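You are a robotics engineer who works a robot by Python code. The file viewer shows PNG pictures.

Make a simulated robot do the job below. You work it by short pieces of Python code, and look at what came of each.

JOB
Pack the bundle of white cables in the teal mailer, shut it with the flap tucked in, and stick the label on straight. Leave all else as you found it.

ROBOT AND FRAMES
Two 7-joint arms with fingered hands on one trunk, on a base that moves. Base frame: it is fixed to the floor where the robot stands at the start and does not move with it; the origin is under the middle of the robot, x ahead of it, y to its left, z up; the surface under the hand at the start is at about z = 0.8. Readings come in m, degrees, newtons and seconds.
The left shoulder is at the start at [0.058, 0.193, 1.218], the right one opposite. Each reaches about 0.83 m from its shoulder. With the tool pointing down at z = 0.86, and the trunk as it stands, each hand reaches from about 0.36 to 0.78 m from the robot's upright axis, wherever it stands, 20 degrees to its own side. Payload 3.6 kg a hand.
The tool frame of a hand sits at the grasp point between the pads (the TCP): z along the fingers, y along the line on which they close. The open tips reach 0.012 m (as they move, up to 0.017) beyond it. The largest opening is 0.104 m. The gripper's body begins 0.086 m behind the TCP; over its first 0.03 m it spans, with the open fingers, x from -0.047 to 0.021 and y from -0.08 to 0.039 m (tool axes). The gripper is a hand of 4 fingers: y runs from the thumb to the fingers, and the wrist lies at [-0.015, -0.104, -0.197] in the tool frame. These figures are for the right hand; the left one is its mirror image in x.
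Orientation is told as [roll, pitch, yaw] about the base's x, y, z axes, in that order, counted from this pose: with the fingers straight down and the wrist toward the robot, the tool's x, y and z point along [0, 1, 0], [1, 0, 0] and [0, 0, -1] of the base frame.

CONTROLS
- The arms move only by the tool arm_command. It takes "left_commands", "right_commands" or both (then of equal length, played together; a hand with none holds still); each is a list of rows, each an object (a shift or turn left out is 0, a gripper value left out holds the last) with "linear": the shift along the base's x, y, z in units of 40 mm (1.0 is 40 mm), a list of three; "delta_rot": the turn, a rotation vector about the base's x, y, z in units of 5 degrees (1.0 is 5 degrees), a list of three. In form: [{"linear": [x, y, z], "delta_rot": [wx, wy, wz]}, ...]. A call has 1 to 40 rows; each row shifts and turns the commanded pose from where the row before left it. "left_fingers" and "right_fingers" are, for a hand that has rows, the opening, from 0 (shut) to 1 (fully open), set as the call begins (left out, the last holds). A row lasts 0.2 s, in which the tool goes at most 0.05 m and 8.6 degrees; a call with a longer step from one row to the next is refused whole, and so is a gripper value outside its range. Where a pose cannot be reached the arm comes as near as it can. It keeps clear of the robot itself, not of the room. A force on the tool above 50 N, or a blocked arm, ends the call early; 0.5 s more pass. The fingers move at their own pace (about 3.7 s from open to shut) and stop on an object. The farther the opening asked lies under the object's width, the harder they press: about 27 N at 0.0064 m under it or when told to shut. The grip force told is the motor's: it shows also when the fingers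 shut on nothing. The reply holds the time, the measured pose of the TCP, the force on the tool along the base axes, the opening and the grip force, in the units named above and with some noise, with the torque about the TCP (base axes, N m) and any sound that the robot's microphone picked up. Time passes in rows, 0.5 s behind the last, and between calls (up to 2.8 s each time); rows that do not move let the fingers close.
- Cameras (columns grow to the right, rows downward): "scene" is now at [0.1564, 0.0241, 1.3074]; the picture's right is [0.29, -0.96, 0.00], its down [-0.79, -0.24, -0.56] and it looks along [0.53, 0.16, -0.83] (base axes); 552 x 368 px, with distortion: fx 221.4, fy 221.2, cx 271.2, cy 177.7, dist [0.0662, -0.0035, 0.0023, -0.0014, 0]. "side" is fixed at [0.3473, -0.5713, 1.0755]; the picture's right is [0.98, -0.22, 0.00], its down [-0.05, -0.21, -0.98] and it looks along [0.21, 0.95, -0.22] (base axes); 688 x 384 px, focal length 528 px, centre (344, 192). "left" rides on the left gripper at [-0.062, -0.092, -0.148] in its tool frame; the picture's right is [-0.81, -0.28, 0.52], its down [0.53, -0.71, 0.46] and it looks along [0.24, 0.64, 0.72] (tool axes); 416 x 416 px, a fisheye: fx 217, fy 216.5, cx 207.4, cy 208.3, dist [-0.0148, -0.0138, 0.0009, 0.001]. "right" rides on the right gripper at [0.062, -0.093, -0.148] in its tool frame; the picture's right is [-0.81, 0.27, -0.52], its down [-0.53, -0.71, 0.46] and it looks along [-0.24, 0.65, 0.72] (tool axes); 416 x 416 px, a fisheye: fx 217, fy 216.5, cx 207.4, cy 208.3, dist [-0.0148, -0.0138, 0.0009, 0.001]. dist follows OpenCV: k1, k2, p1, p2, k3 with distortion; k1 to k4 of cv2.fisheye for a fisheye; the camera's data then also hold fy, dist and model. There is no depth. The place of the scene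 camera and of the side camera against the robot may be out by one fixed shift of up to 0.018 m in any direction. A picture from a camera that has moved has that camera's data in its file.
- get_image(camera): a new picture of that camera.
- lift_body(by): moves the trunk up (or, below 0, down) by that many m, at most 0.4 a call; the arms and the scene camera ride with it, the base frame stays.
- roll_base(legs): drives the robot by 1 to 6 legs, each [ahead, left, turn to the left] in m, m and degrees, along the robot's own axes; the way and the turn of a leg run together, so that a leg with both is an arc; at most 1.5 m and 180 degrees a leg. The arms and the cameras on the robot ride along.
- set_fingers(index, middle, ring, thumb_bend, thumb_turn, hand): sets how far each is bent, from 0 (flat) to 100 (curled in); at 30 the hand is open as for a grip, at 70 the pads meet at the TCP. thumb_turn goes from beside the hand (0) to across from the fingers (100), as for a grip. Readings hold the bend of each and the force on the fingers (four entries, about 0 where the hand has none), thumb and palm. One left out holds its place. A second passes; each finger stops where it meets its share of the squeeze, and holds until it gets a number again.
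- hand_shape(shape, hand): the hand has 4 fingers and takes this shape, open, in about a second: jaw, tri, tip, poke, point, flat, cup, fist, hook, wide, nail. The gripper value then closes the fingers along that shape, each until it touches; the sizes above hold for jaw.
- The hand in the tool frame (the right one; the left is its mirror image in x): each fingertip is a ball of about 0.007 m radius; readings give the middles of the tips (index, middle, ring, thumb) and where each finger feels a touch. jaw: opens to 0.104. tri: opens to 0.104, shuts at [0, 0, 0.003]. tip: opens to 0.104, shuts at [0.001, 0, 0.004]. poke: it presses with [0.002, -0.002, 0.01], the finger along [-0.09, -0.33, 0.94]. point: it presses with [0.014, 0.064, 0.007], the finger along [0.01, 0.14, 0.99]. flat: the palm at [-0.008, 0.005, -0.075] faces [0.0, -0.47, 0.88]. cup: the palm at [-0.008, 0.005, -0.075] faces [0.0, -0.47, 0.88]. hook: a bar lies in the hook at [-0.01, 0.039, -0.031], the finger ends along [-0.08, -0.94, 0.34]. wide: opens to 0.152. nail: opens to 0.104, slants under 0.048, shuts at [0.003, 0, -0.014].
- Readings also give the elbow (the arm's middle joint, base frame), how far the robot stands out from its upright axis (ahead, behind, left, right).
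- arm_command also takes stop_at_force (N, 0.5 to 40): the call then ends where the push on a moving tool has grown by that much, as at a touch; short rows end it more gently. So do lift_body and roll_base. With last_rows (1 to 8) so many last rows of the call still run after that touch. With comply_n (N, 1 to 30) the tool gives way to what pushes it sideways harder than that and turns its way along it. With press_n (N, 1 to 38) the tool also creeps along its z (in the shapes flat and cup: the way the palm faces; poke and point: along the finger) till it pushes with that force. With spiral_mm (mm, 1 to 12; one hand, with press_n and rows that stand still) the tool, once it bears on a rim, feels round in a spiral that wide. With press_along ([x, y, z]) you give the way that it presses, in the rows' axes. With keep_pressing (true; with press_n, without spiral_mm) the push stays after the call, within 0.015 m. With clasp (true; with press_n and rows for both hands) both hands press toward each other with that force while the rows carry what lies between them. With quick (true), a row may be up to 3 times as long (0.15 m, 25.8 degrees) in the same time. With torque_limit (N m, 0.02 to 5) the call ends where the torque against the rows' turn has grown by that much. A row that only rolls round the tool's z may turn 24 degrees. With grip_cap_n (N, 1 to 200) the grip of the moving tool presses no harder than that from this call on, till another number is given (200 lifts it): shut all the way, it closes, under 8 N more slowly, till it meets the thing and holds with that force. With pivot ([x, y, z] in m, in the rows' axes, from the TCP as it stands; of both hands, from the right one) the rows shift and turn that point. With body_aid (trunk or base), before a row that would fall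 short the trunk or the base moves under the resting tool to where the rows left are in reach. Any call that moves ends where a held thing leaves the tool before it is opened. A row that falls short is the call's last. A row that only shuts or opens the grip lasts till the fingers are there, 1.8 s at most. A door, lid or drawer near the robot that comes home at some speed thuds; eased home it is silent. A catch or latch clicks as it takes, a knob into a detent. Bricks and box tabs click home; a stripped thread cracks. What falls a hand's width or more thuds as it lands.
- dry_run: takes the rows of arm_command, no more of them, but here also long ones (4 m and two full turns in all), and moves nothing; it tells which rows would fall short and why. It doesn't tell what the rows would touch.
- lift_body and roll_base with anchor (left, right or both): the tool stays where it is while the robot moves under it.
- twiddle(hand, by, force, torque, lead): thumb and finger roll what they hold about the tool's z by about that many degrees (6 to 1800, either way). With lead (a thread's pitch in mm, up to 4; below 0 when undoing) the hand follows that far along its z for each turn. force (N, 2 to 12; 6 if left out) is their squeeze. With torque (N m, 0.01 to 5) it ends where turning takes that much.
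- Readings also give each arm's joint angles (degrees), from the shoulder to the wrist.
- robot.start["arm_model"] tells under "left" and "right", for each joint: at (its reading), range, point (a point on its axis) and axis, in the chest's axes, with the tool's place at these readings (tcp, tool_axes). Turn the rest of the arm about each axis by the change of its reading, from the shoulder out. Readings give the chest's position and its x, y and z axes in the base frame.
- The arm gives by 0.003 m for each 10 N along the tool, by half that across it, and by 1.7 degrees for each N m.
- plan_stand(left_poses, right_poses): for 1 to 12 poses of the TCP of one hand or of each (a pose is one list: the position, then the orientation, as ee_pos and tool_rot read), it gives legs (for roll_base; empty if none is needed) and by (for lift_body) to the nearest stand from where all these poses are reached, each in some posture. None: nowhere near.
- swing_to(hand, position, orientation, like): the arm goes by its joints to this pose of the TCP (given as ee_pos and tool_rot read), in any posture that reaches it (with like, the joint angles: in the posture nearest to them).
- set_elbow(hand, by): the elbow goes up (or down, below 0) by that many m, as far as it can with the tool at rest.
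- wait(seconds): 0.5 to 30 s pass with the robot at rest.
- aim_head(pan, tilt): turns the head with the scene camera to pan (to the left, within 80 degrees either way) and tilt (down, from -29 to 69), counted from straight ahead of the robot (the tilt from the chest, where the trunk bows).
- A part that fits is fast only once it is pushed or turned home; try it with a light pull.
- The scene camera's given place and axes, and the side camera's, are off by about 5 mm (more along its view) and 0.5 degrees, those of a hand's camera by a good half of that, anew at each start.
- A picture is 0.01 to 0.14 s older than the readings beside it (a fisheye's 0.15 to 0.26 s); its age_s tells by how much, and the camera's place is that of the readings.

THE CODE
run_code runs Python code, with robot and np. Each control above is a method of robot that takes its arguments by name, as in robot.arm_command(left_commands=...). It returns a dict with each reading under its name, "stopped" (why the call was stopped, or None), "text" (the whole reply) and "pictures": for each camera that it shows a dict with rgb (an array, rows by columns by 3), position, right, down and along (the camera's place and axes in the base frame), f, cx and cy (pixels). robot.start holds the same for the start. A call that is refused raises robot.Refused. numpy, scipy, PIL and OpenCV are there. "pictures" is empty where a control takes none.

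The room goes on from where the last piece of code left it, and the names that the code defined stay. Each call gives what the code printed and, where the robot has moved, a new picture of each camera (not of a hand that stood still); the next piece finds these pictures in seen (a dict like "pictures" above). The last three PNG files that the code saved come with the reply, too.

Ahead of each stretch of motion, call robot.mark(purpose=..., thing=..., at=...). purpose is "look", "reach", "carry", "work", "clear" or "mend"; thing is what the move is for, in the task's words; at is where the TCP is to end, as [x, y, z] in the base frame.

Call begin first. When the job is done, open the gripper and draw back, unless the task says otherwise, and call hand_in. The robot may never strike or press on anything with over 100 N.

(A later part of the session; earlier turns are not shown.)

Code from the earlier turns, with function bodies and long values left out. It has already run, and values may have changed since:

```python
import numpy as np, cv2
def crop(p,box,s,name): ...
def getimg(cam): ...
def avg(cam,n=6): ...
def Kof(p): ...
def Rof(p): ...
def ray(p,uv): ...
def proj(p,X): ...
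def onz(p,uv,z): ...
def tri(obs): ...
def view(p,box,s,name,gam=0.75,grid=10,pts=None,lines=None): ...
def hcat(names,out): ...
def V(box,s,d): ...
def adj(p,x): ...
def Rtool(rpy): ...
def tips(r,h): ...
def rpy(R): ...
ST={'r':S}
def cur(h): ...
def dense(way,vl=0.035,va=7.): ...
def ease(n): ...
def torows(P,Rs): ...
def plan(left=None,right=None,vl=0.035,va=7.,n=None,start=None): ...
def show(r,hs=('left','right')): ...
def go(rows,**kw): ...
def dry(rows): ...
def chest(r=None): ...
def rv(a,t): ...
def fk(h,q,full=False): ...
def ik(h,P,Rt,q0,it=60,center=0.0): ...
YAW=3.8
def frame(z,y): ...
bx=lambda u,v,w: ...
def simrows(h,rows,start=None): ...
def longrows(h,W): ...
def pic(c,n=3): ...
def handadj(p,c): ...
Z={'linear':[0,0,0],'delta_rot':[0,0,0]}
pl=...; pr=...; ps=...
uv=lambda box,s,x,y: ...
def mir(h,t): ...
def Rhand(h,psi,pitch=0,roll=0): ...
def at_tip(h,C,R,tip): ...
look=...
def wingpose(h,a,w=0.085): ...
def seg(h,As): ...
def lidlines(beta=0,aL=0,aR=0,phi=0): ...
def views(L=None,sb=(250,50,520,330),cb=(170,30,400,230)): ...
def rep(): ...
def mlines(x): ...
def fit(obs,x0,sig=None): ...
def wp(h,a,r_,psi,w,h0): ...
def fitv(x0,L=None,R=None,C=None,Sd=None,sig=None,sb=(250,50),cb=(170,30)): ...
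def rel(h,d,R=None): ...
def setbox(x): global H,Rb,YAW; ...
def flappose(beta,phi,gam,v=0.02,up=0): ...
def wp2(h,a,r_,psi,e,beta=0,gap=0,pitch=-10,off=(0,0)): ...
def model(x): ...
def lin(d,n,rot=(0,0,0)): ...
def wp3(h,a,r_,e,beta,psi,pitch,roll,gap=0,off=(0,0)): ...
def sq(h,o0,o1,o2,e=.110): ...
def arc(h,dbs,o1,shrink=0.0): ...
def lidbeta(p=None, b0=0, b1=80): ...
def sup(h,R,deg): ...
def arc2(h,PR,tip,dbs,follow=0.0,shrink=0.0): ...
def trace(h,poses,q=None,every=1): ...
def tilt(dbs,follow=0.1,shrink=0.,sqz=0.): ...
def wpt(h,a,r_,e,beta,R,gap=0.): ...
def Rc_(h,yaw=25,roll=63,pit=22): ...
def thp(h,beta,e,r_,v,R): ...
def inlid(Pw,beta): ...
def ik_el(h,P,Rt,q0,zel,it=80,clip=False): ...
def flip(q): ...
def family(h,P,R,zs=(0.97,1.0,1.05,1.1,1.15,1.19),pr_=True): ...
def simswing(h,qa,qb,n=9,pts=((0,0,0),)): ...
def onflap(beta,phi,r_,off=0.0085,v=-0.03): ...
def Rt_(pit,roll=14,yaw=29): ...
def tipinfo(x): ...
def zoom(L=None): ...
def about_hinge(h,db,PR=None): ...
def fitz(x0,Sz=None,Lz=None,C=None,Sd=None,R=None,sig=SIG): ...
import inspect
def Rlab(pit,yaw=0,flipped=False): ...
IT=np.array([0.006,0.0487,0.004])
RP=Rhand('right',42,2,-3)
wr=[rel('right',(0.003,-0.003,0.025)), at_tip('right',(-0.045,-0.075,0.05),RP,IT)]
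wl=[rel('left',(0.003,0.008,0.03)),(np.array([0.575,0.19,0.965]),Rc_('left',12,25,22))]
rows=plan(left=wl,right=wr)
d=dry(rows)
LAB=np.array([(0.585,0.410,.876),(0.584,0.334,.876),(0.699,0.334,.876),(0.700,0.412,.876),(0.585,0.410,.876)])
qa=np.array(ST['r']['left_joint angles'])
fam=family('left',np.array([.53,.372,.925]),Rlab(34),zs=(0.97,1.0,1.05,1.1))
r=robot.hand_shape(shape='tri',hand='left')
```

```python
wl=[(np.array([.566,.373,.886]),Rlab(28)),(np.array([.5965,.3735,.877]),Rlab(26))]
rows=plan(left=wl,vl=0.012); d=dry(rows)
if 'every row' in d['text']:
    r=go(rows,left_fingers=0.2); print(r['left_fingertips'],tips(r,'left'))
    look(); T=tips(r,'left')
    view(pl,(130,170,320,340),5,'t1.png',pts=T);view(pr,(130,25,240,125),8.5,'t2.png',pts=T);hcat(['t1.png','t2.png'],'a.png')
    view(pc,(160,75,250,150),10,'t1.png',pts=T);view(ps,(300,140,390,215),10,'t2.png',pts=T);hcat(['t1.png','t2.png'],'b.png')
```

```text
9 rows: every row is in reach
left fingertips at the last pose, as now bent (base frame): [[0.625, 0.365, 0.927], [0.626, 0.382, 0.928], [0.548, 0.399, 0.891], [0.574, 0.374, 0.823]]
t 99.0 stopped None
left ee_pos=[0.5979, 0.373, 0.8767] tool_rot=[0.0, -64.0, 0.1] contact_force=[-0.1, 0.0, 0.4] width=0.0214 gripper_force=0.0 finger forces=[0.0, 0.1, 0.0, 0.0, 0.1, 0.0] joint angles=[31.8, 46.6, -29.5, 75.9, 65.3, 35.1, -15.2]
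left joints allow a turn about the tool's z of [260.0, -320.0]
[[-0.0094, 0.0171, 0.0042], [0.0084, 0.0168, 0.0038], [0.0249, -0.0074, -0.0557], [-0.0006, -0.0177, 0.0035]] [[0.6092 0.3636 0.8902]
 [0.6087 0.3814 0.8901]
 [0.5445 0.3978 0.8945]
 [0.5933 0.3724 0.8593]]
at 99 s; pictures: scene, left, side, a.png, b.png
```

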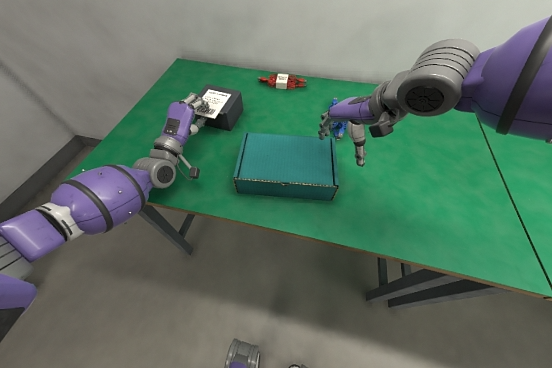

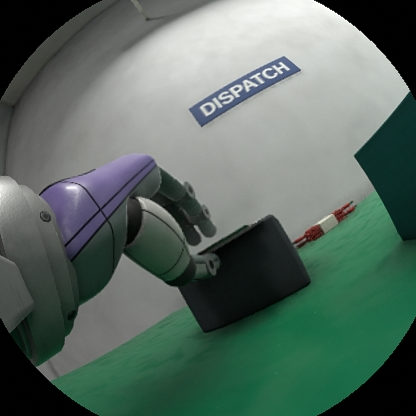

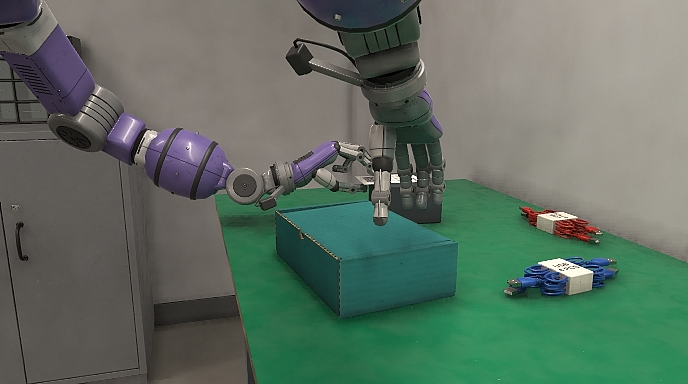

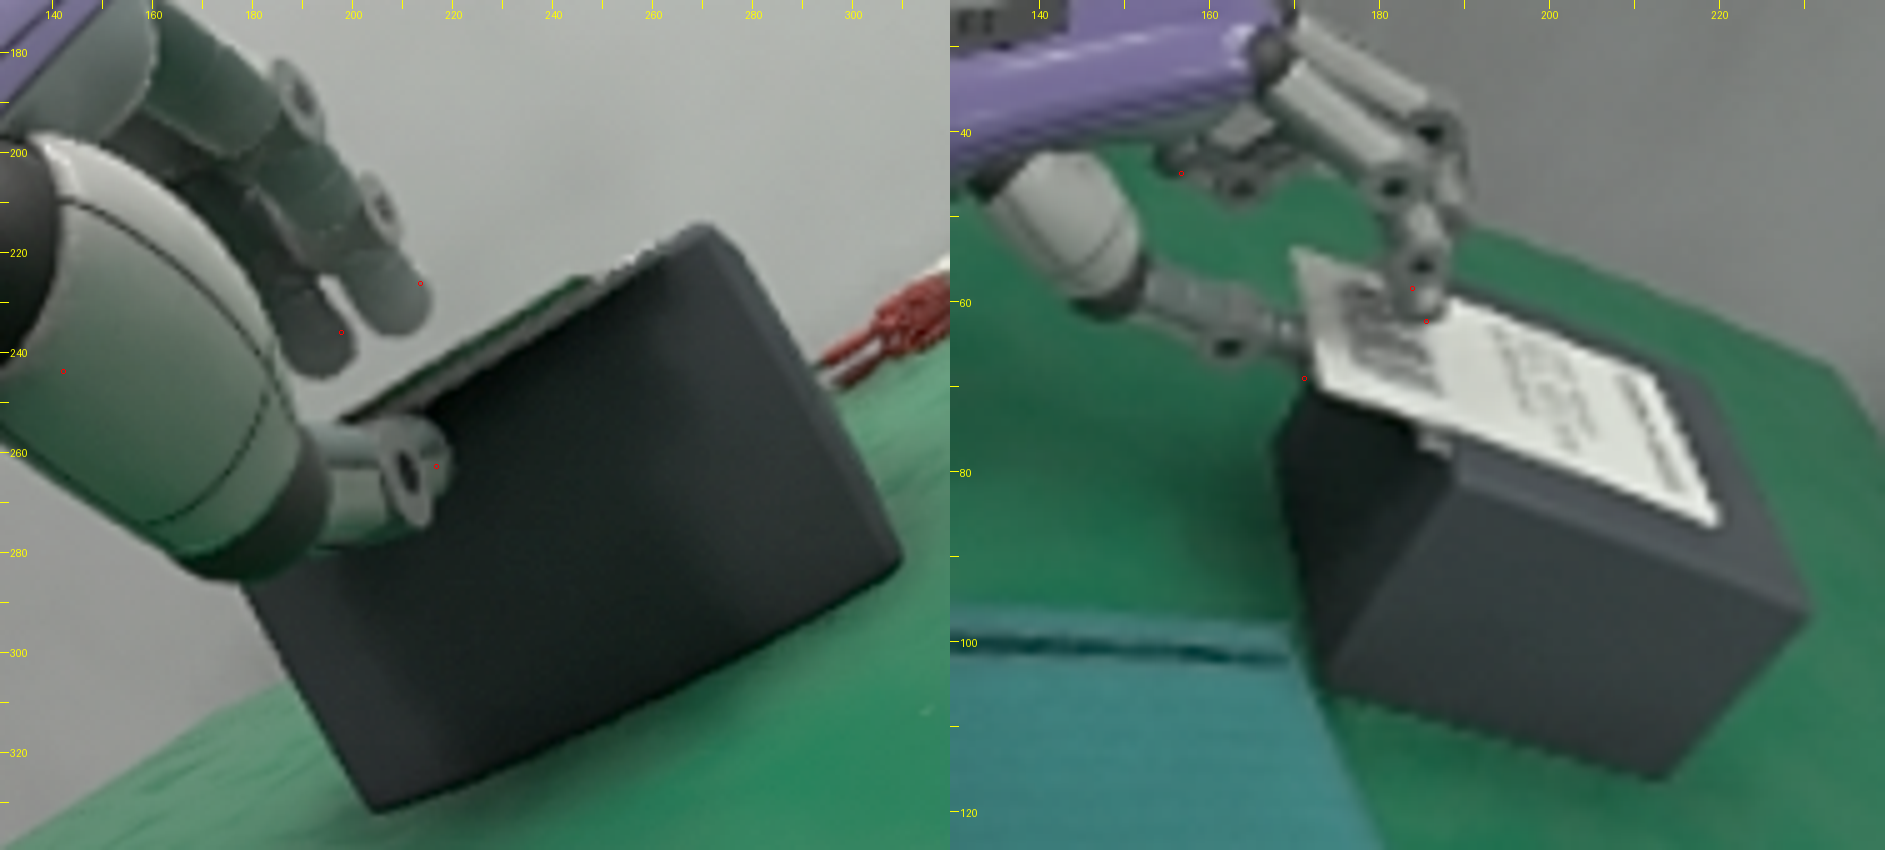

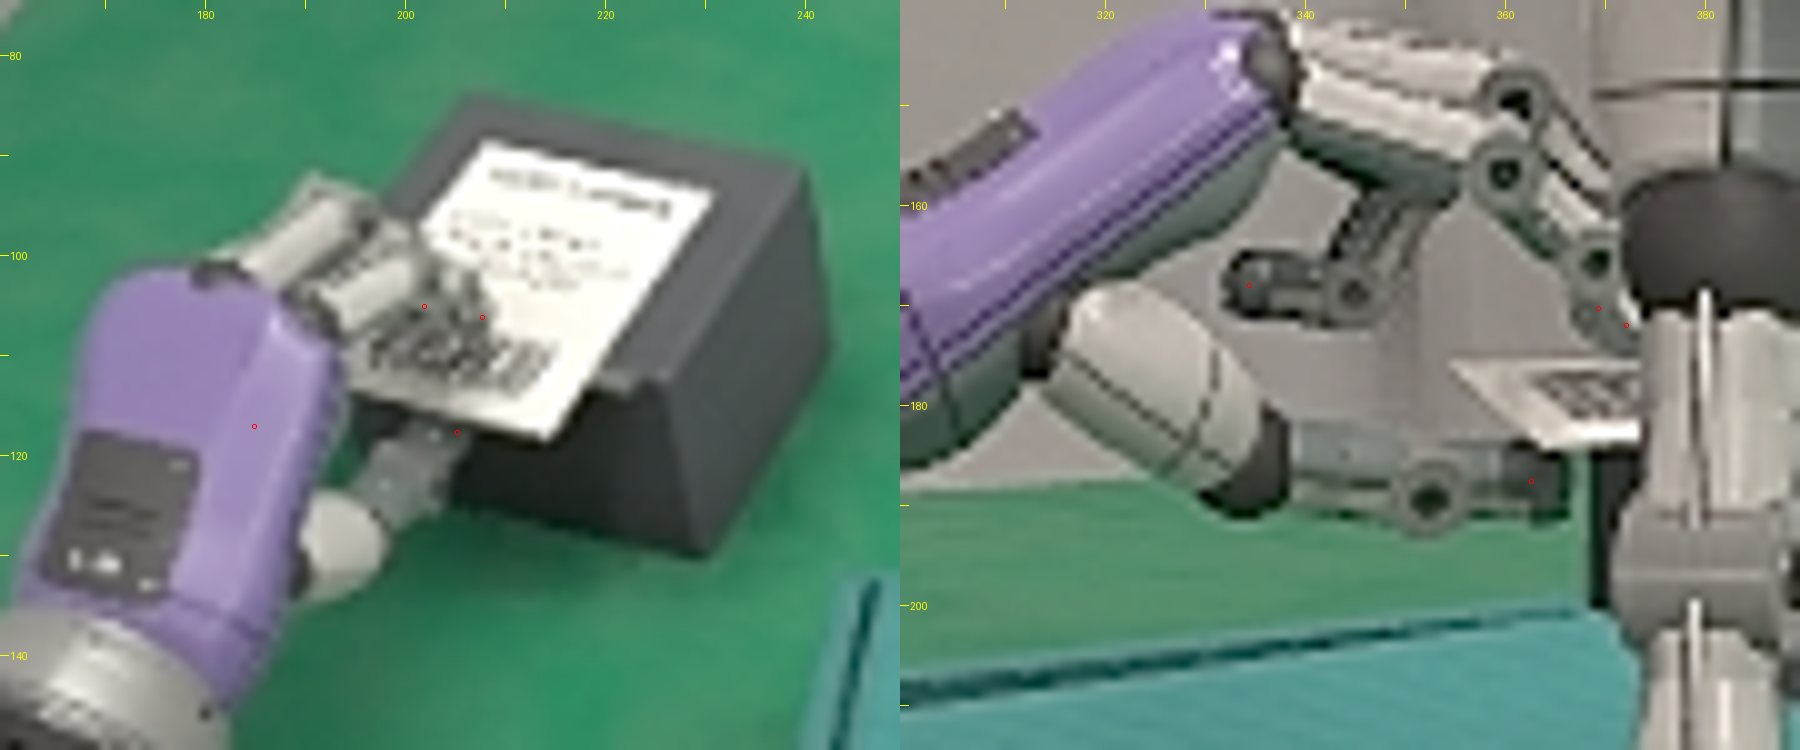

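```python
r=go({'left_commands':lin([0.001,0,0],1)+[Z]*4},left_fingers=0.0,grip_cap_n=8); print(r['left_fingertips'],tips(r,'left'),r['left_ft_torque'])
def labviews(lb=(130,170,320,340),rb=(130,25,240,125),cb=(160,75,250,150),sb=(300,140,390,215),L=None):
    look(); T=tips(ST['r'],'left')
    f=lambda b:900/(b[2]-b[0])
    view(pl,lb,f(lb),'t1.png',pts=T,lines=L);view(pr,rb,f(rb),'t2.png',pts=T,lines=L);hcat(['t1.png','t2.png'],'a.png')
    view(pc,cb,f(cb),'t1.png',pts=T,lines=L);view(ps,sb,f(sb),'t2.png',pts=T,lines=L);hcat(['t1.png','t2.png'],'b.png')
labviews()
```

```text
t 101.5 stopped None
left ee_pos=[0.5977, 0.374, 0.8787] tool_rot=[-0.1, -64.2, 0.0] contact_force=[1.7, 0.5, 4.0] width=0.0025 gripper_force=7.7 finger forces=[2.4, 4.7, 0.1, 0.0, 4.6, 0.1] joint angles=[32.0, 46.6, -29.5, 75.8, 65.2, 35.2, -15.0]
left_mean force [0.69, -0.13, 2.66]
left_touch [[-0.0075, 0.0014, 0.0055], [0.0065, 0.0034, 0.0072], None, [-0.0005, -0.002, -0.0025]]
right_mean force [-0.18, 0.08, 0.17]
left joints allow a turn about the tool's z of [260.0, -320.0]
[[-0.0078, 0.0074, 0.0036], [0.0082, 0.0069, 0.0047], [0.0244, -0.005, -0.0643], [-0.0003, -0.0064, 0.0025]] [[0.6041 0.3662 0.8838]
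 [0.6049 0.3822 0.8829]
 [0.5377 0.3985 0.9022]
 [0.5972 0.3737 0.8719]] [-0.01, -0.05, -0.01]
at 102 s; pictures: scene, left, side, a.png, b.png
```

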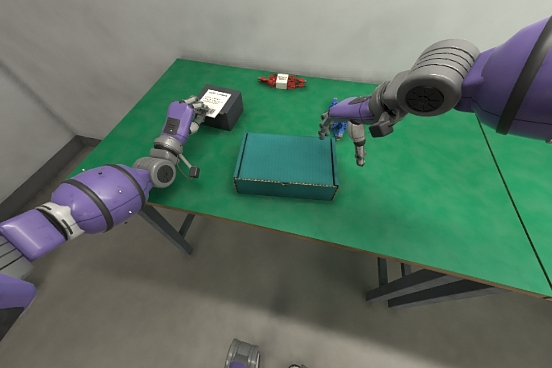

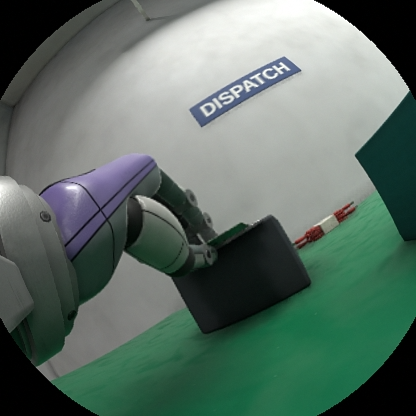

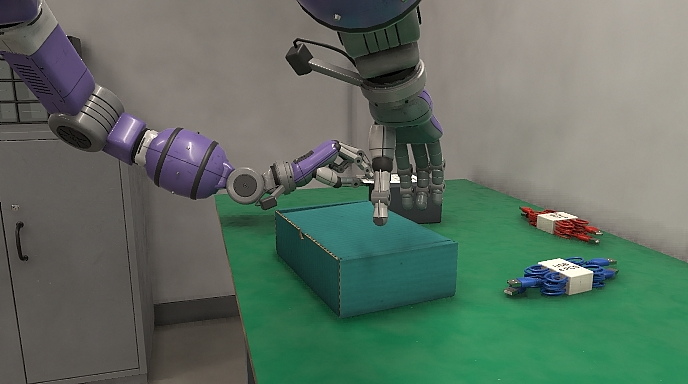

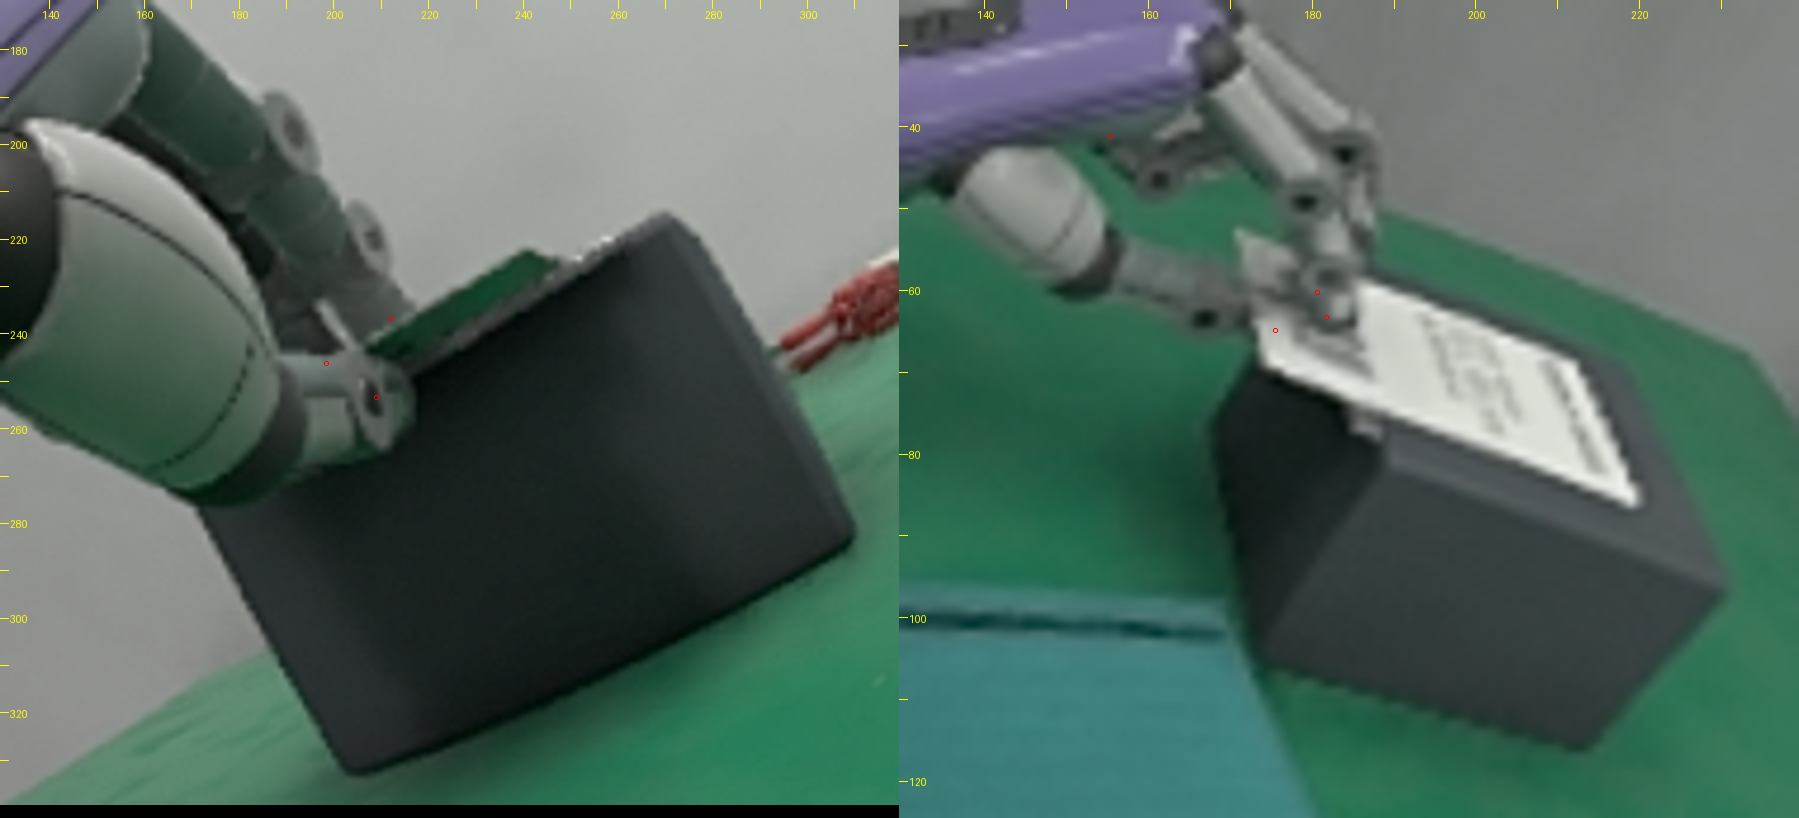

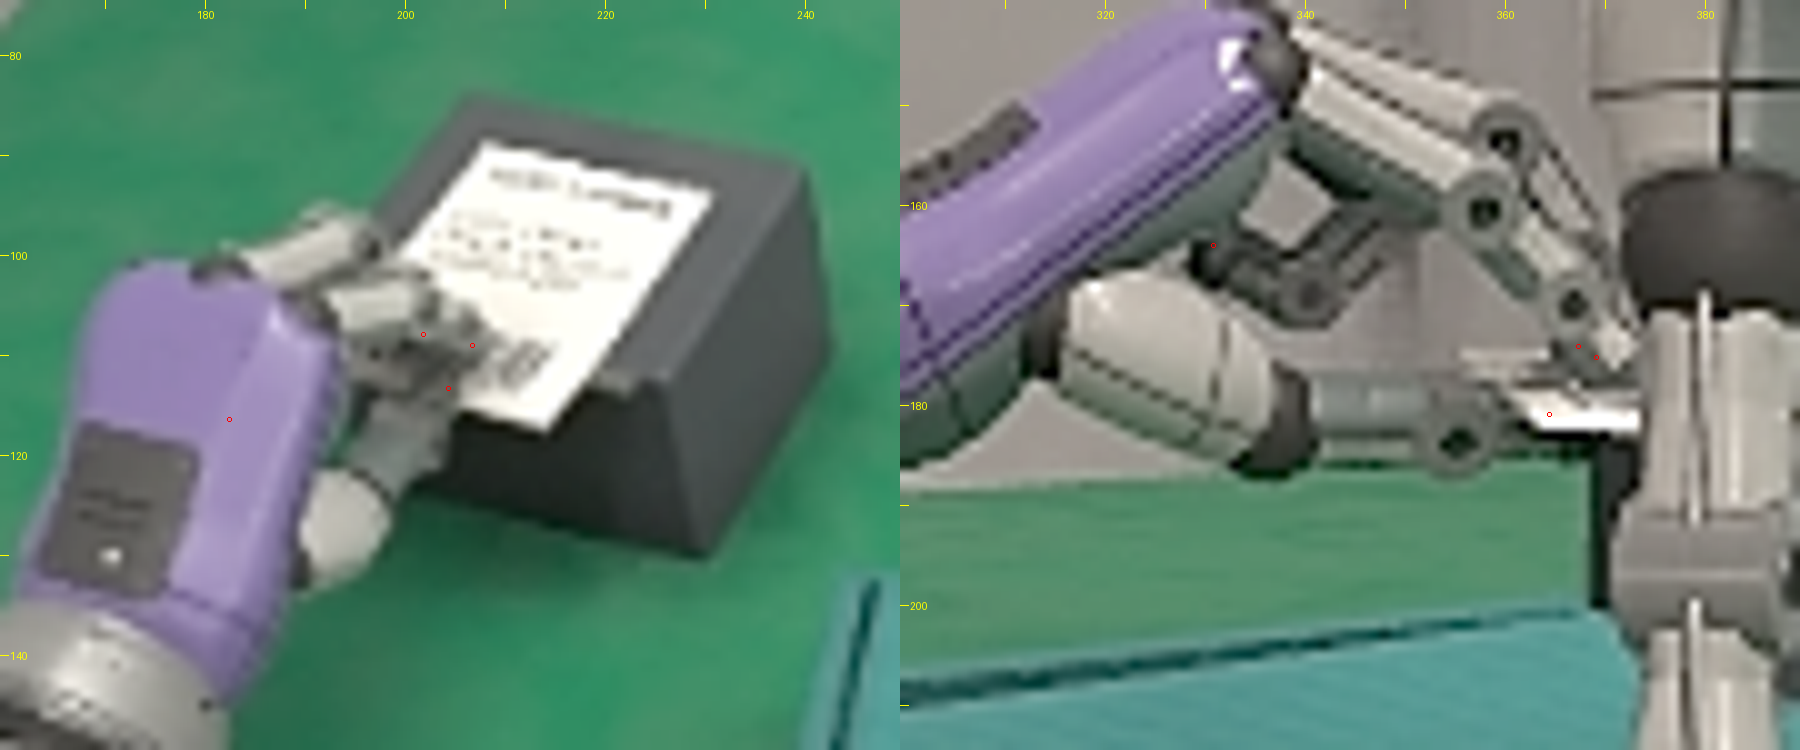

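```python
P0=cur('left')[0]
wl=[(P0+[0.007,0,0.028],Rlab(30))]
rows=plan(left=wl,vl=0.008); d=dry(rows)
robot.mark(purpose='work',thing='label',at=list(map(float,P0+[0.015,0,0.07])))
r=go(rows,stop_at_force=9); print(r['left_fingertips'],tips(r,'left'),r['left_ft_torque'])
labviews(rb=(130,10,240,110),sb=(320,125,450,225))
```

```text
6 rows: every row is in reach
left fingertips at the last pose, as now bent (base frame): [[0.612, 0.366, 0.909], [0.612, 0.382, 0.909], [0.546, 0.399, 0.933], [0.603, 0.374, 0.897]]
t 103.4 stopped None
left ee_pos=[0.6058, 0.3738, 0.9056] tool_rot=[-0.2, -60.4, 0.2] contact_force=[1.4, 0.2, -0.6] width=0.0017 gripper_force=7.9 finger forces=[1.9, 2.9, 0.0, 0.0, 4.7, 0.0] joint angles=[29.7, 47.6, -22.1, 83.7, 73.5, 24.1, -24.7]
left_touch [[-0.0085, 0.0008, 0.0032], [0.0088, -0.0001, 0.0037], None, [0.0008, -0.0001, 0.0021]]
left joints allow a turn about the tool's z of [270.0, -330.0]
[[-0.0077, 0.006, 0.0024], [0.0083, 0.0043, 0.004], [0.0254, -0.0059, -0.0646], [0.0003, -0.007, 0.0016]] [[0.6109 0.3661 0.9096]
 [0.6114 0.3821 0.9073]
 [0.5467 0.3992 0.9323]
 [0.6037 0.3741 0.8987]] [0.03, 0.04, 0.0]
at 103 s; pictures: scene, left, side, a.png, b.png
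```

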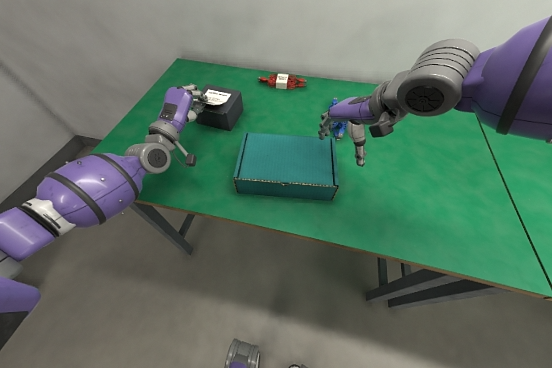

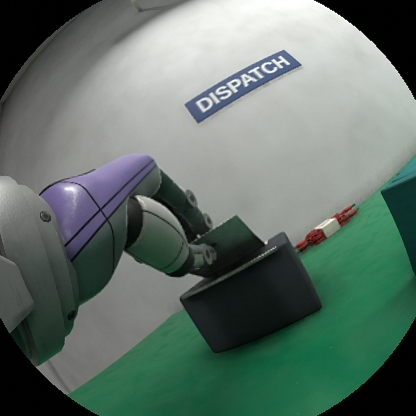

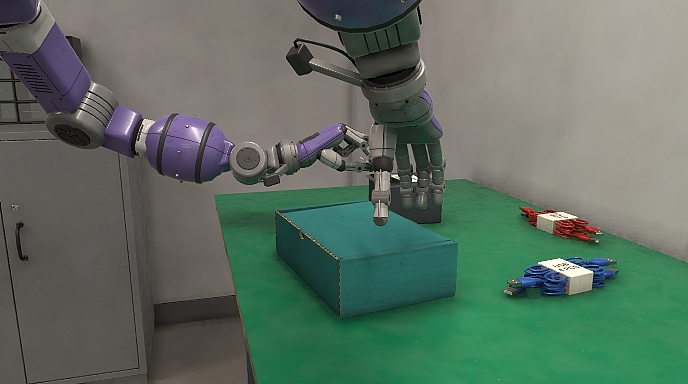

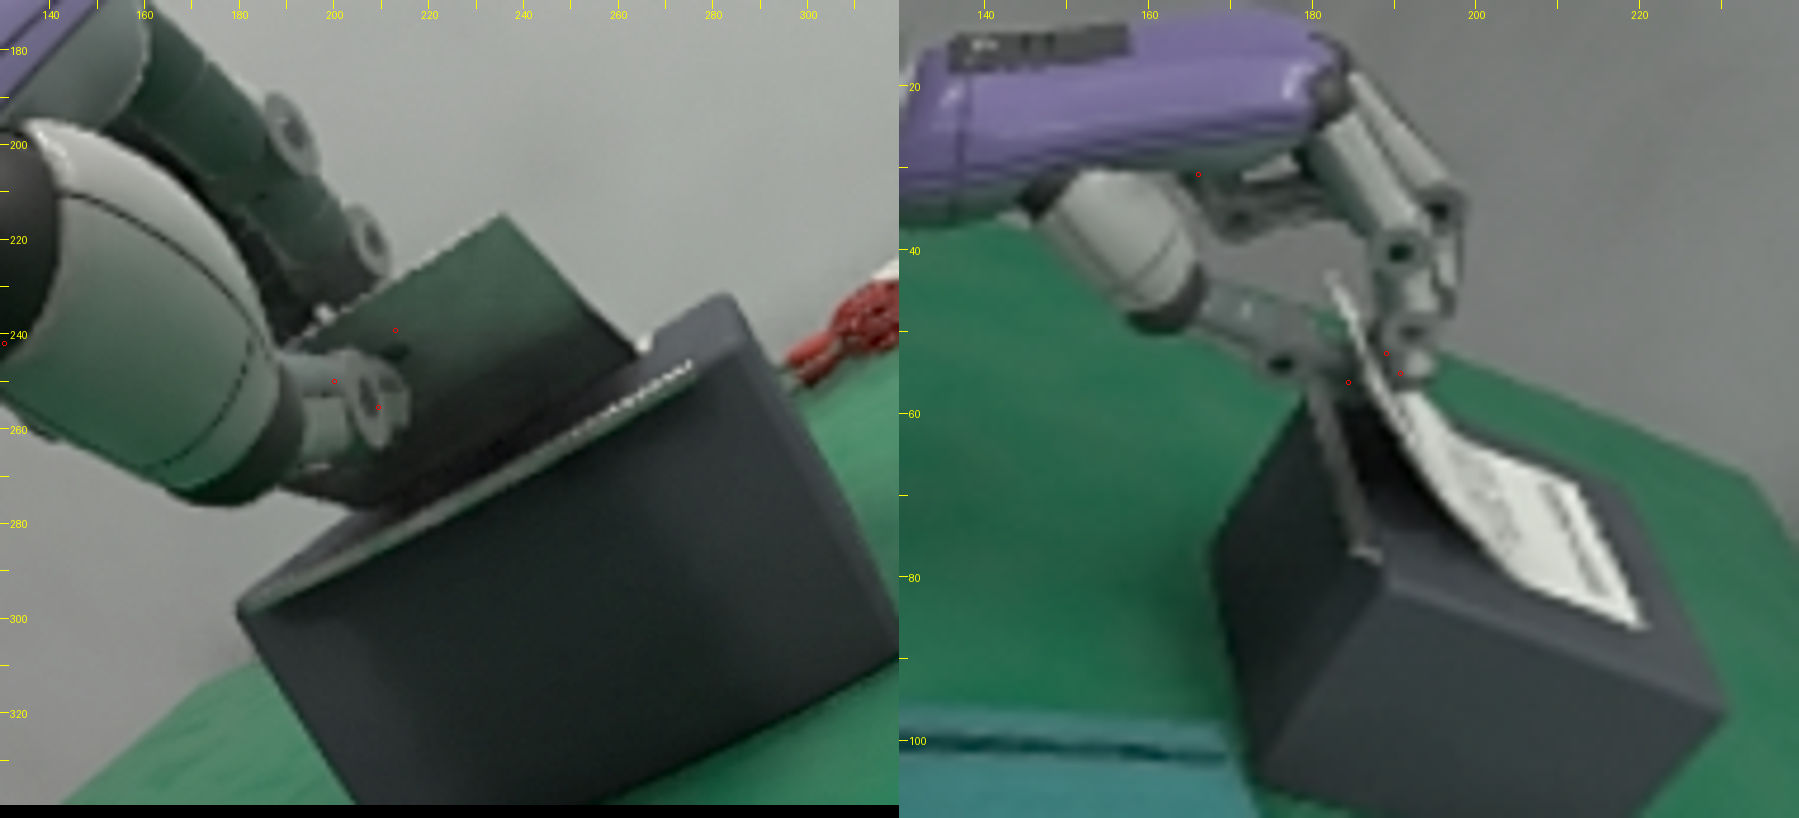

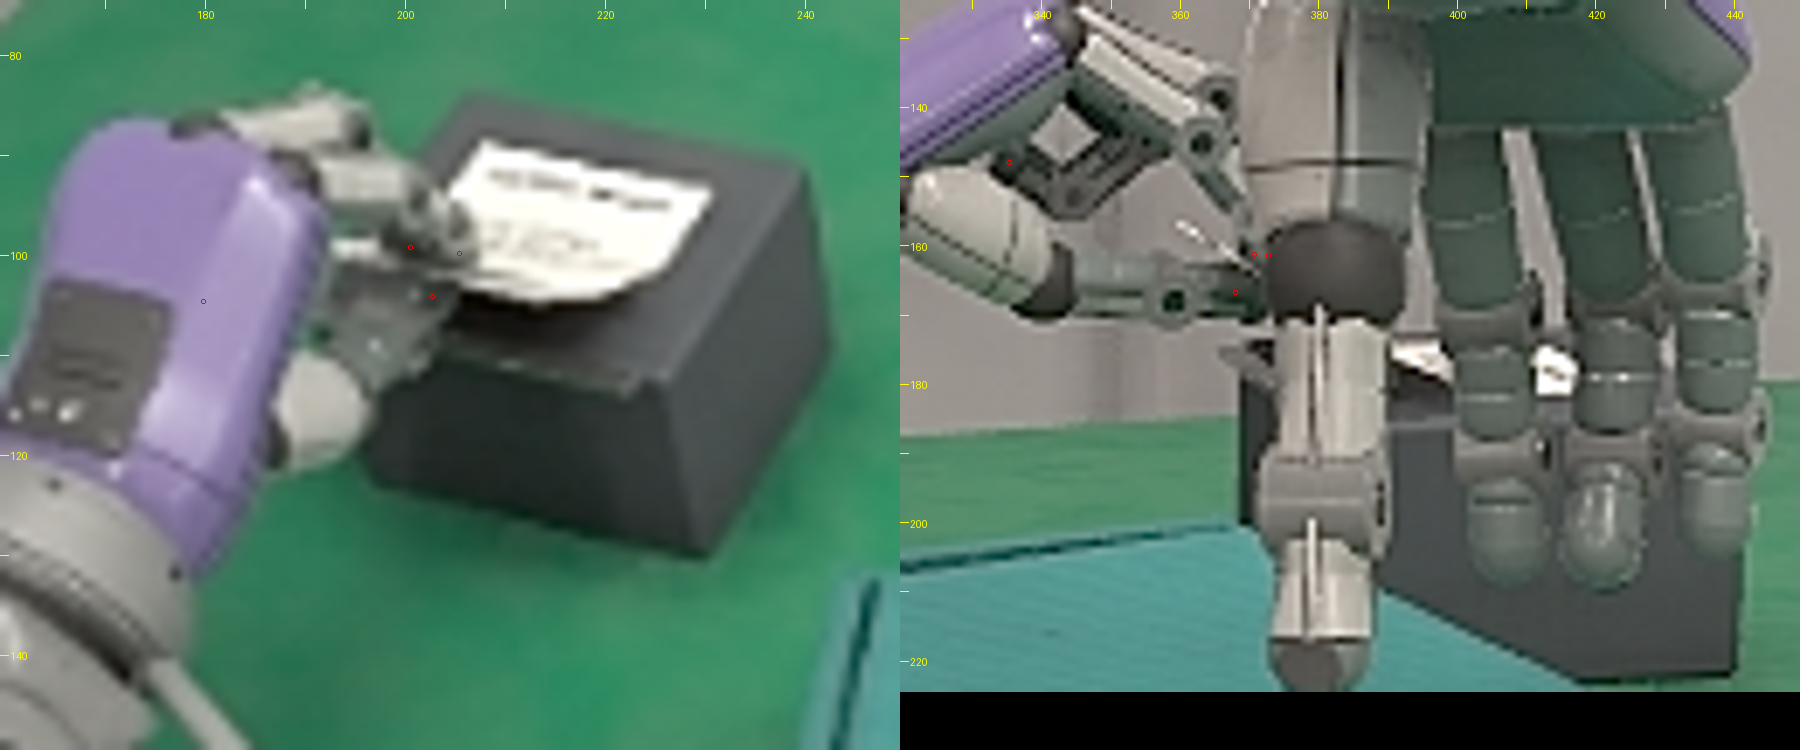

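```python
wl=[(np.array([.617,.3738,.94]),Rlab(32)),(np.array([.618,.3738,.968]),Rlab(30))]
rows=plan(left=wl,vl=0.012); d=dry(rows)
r=go(rows); print(r['left_fingertips'],tips(r,'left'),r['left_ft_torque'])
labviews(rb=(150,0,260,100),sb=(320,100,450,200),cb=(160,55,250,130))
```

```text
7 rows: every row is in reach
left fingertips at the last pose, as now bent (base frame): [[0.623, 0.366, 0.97], [0.622, 0.382, 0.97], [0.559, 0.4, 0.995], [0.616, 0.375, 0.961]]
t 105.0 stopped None
left ee_pos=[0.6158, 0.3743, 0.9667] tool_rot=[0.4, -59.5, -0.3] contact_force=[1.2, 0.4, 0.2] width=0.0017 gripper_force=8.4 finger forces=[2.2, 2.6, 0.0, 0.1, 4.6, 0.0] joint angles=[27.8, 43.6, -7.2, 92.4, 94.6, 8.6, -51.4]
left_touch [[-0.0078, 0.0003, 0.0022], [0.0089, -0.0001, 0.0026], None, [0.0011, 0.0002, 0.0022]]
left joints allow a turn about the tool's z of [0.0, 0.0]
[[-0.0077, 0.006, 0.0024], [0.0091, 0.0046, 0.0024], [0.0254, -0.0059, -0.0646], [0.0003, -0.0064, 0.0019]] [[0.6209 0.3666 0.9706]
 [0.6202 0.3834 0.9695]
 [0.5571 0.3996 0.9945]
 [0.6142 0.3746 0.9602]] [0.01, 0.0, 0.0]
at 105 s; pictures: scene, left, side, a.png, b.png
```

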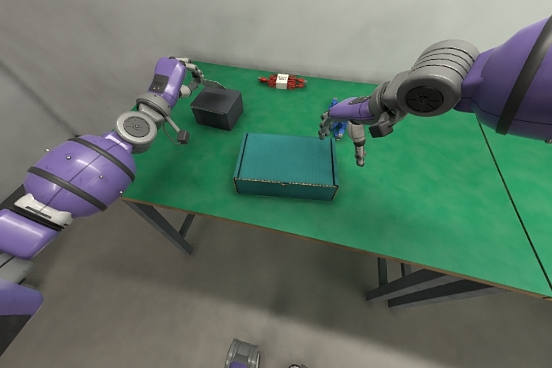

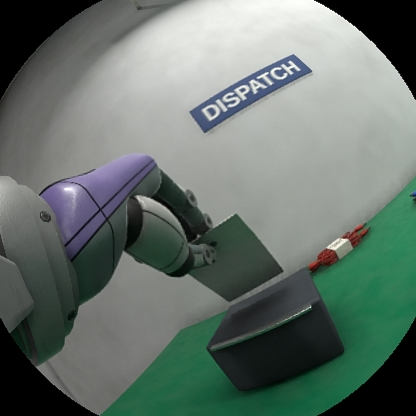

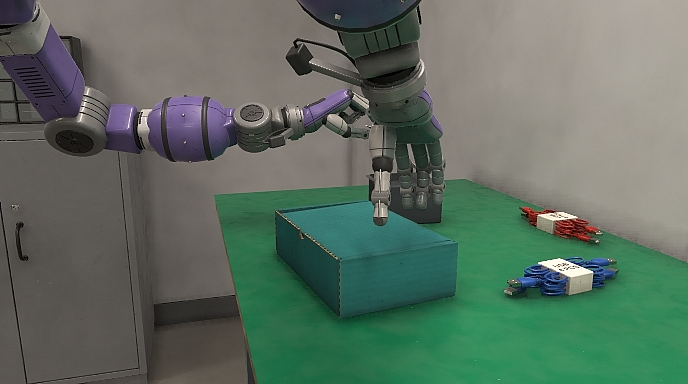

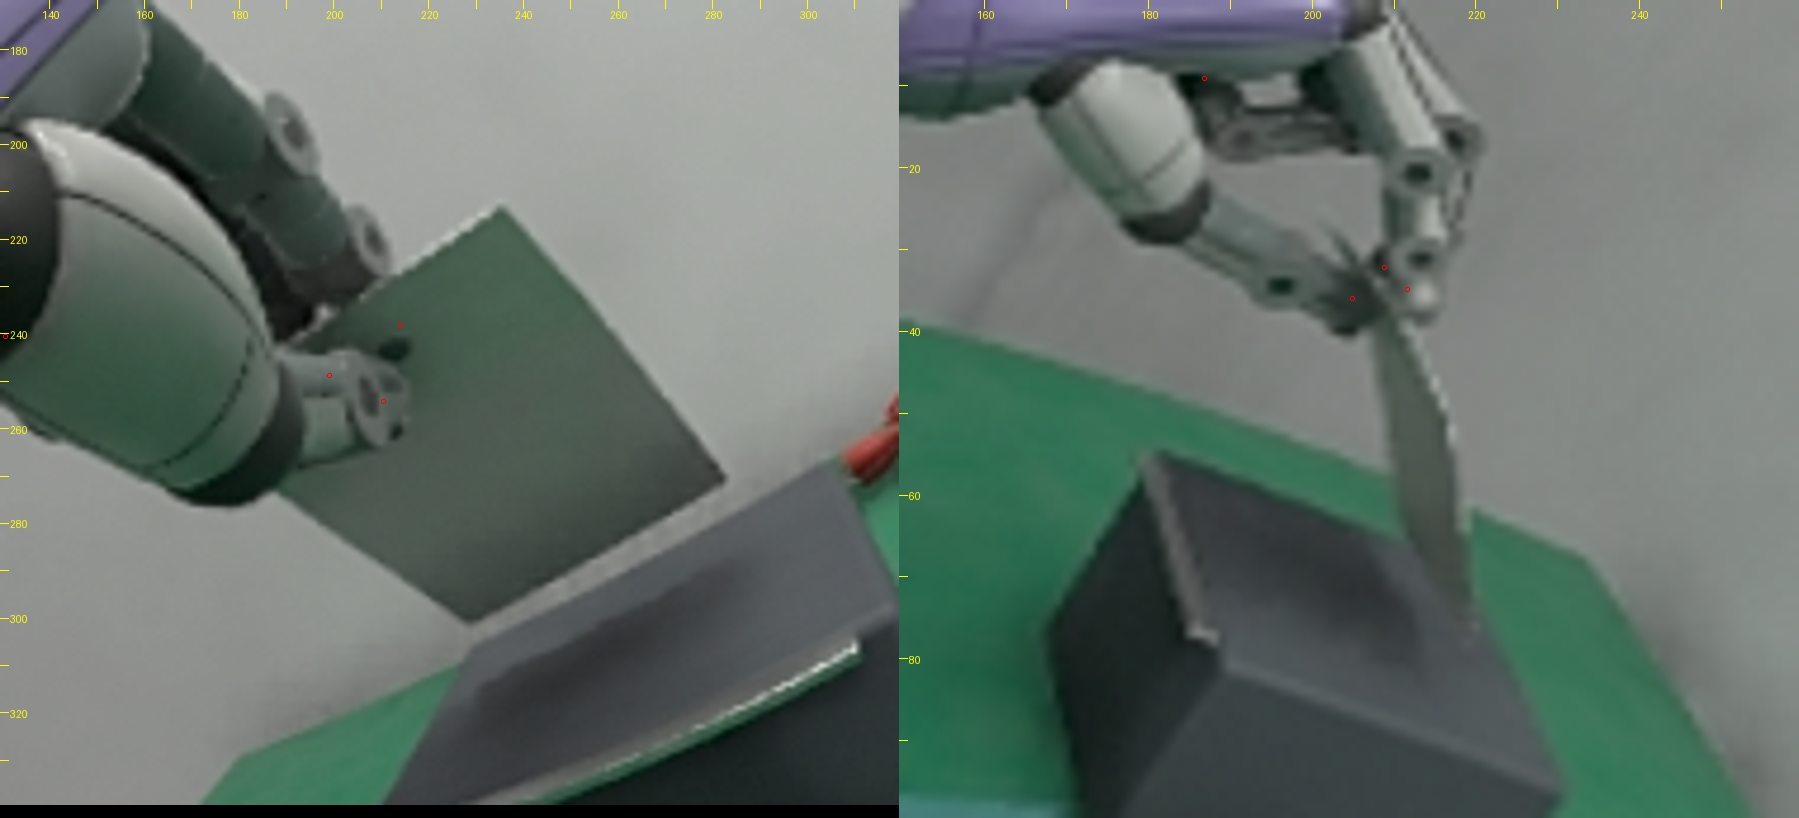

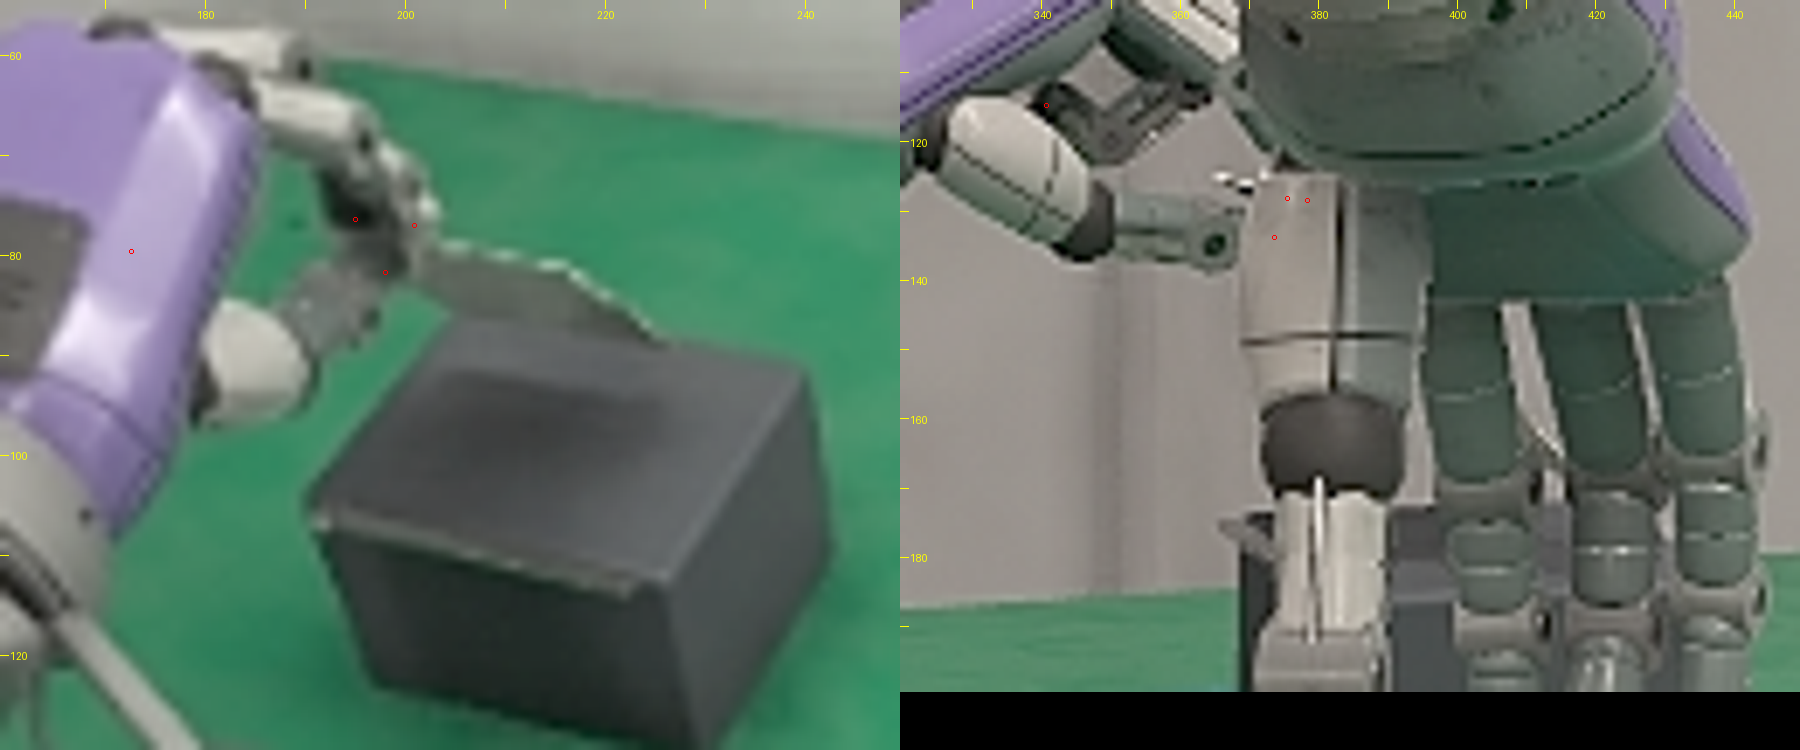

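```python
FRc=tri([(pl,(282.6,270.9)),(pr,(219.5,78.5))]) if len(inspect.signature(tri).parameters)==1 else None
print(FRc)
for z in (0.89,0.895,0.90): print(z,onz(pl,(282.6,270.9),z),onz(pl,(228.6,301.2),z))
view(pc,(225,120,350,205),12,'a.png',lines=[[bx(-.154,.123,0),bx(-.154,-.123,0),bx(.002,-.123,0),bx(.002,.123,0),bx(-.154,.123,0)]])
view(pr,(60,85,250,305),5,'b.png',lines=[[bx(-.154,.123,0),bx(-.154,-.123,0),bx(.002,-.123,0),bx(.002,.123,0),bx(-.154,.123,0)]])
for pit in (20,26):
    wl=[(np.array([.56,.26,.975]),Rlab(27,4)),(bx(-.10,0,.082),Rlab(pit,YAW)),(bx(-.118,0,.024),Rlab(pit,YAW)),(bx(-.18,0,.03),Rlab(pit,YAW))]
    rows=plan(left=wl); dry(rows); trace('left',simrows('left',rows),every=3)
    family('left',*wl[2],zs=(0.93,0.97,1.0,1.05))
```

```text
(array([0.6836, 0.3353, 0.8982]), [np.float64(2.0), np.float64(2.0)])
0.89 [0.7245 0.3398 0.89  ] [0.7149 0.423  0.89  ]
0.895 [0.7044 0.3378 0.895 ] [0.6954 0.4152 0.895 ]
0.9 [0.6843 0.3359 0.9   ] [0.676  0.4074 0.9   ]
14 rows: every row is in reach
left fingertips at the last pose, as now bent (base frame): [[0.421, 0.076, 0.906], [0.418, 0.093, 0.905], [0.348, 0.096, 0.919], [0.415, 0.083, 0.895]]
   [ 26.  42.  -7.  96. 105.  10. -64.] 0.0 [0.1  0.4  0.99]
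   [ 22.  42. -17. 112. 116.  31. -81.] 0.0 [0.08 0.39 0.98]
   [ 20.  26. -29. 117. 102.  44. -90.] 0.0 [0.07 0.31 0.93]
   [ 18.  16. -39. 111.  82.  53. -85.] 0.0 [0.05 0.26 0.91]
   [ 11.  17. -45. 107.  72.  61. -75.] 0.0 [0.02 0.26 0.92]
   [  9.  18. -46. 109.  70.  62. -76.] 0.0 [0.   0.27 0.92]
    0.93 [ 30.  26. -60. 102. -92. -74. 103.] [ 88.  74. -77.]
    0.97 [ 52.  31. -89. 102. -76. -96. 106.] [104.  96. -74.]
    1.0 [  65.   30. -106.  102.  -66. -108.  110.] [114. 108. -70.]
    1.05 [  83.   21. -130.  102.  -46. -124.  122.] [134. 124. -58.]
14 rows: every row is in reach
left fingertips at the last pose, as now bent (base frame): [[0.422, 0.076, 0.905], [0.418, 0.093, 0.904], [0.35, 0.097, 0.925], [0.414, 0.083, 0.895]]
   [ 26.  42.  -7.  96. 105.  10. -64.] 0.0 [0.1  0.4  0.99]
   [ 22.  42. -17. 112. 116.  31. -81.] 0.0 [0.08 0.39 0.98]
   [ 21.  27. -30. 119. 109.  45. -96.] 0.0 [0.07 0.32 0.93]
   [ 18.  16. -39. 115.  93.  53. -95.] 0.0 [0.05 0.26 0.91]
   [ 11.  18. -44. 112.  81.  59. -84.] 0.0 [0.01 0.27 0.92]
   [  8.  18. -45. 114.  79.  60. -84.] 0.0 [-0.    0.27  0.92]
    0.93 [ 28.  26. -58. 107. -85. -72.  97.] [ 95.  72. -83.]
    0.97 [ 50.  33. -85. 107. -71. -92. 101.] [109.  92. -79.]
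    1.0 [  63.   32. -102.  107.  -62. -104.  106.] [118. 104. -74.]
    1.05 [  82.   25. -125.  107.  -45. -119.  118.] [135. 119. -62.]
at 105 s; pictures: scene, side, a.png, b.png
```

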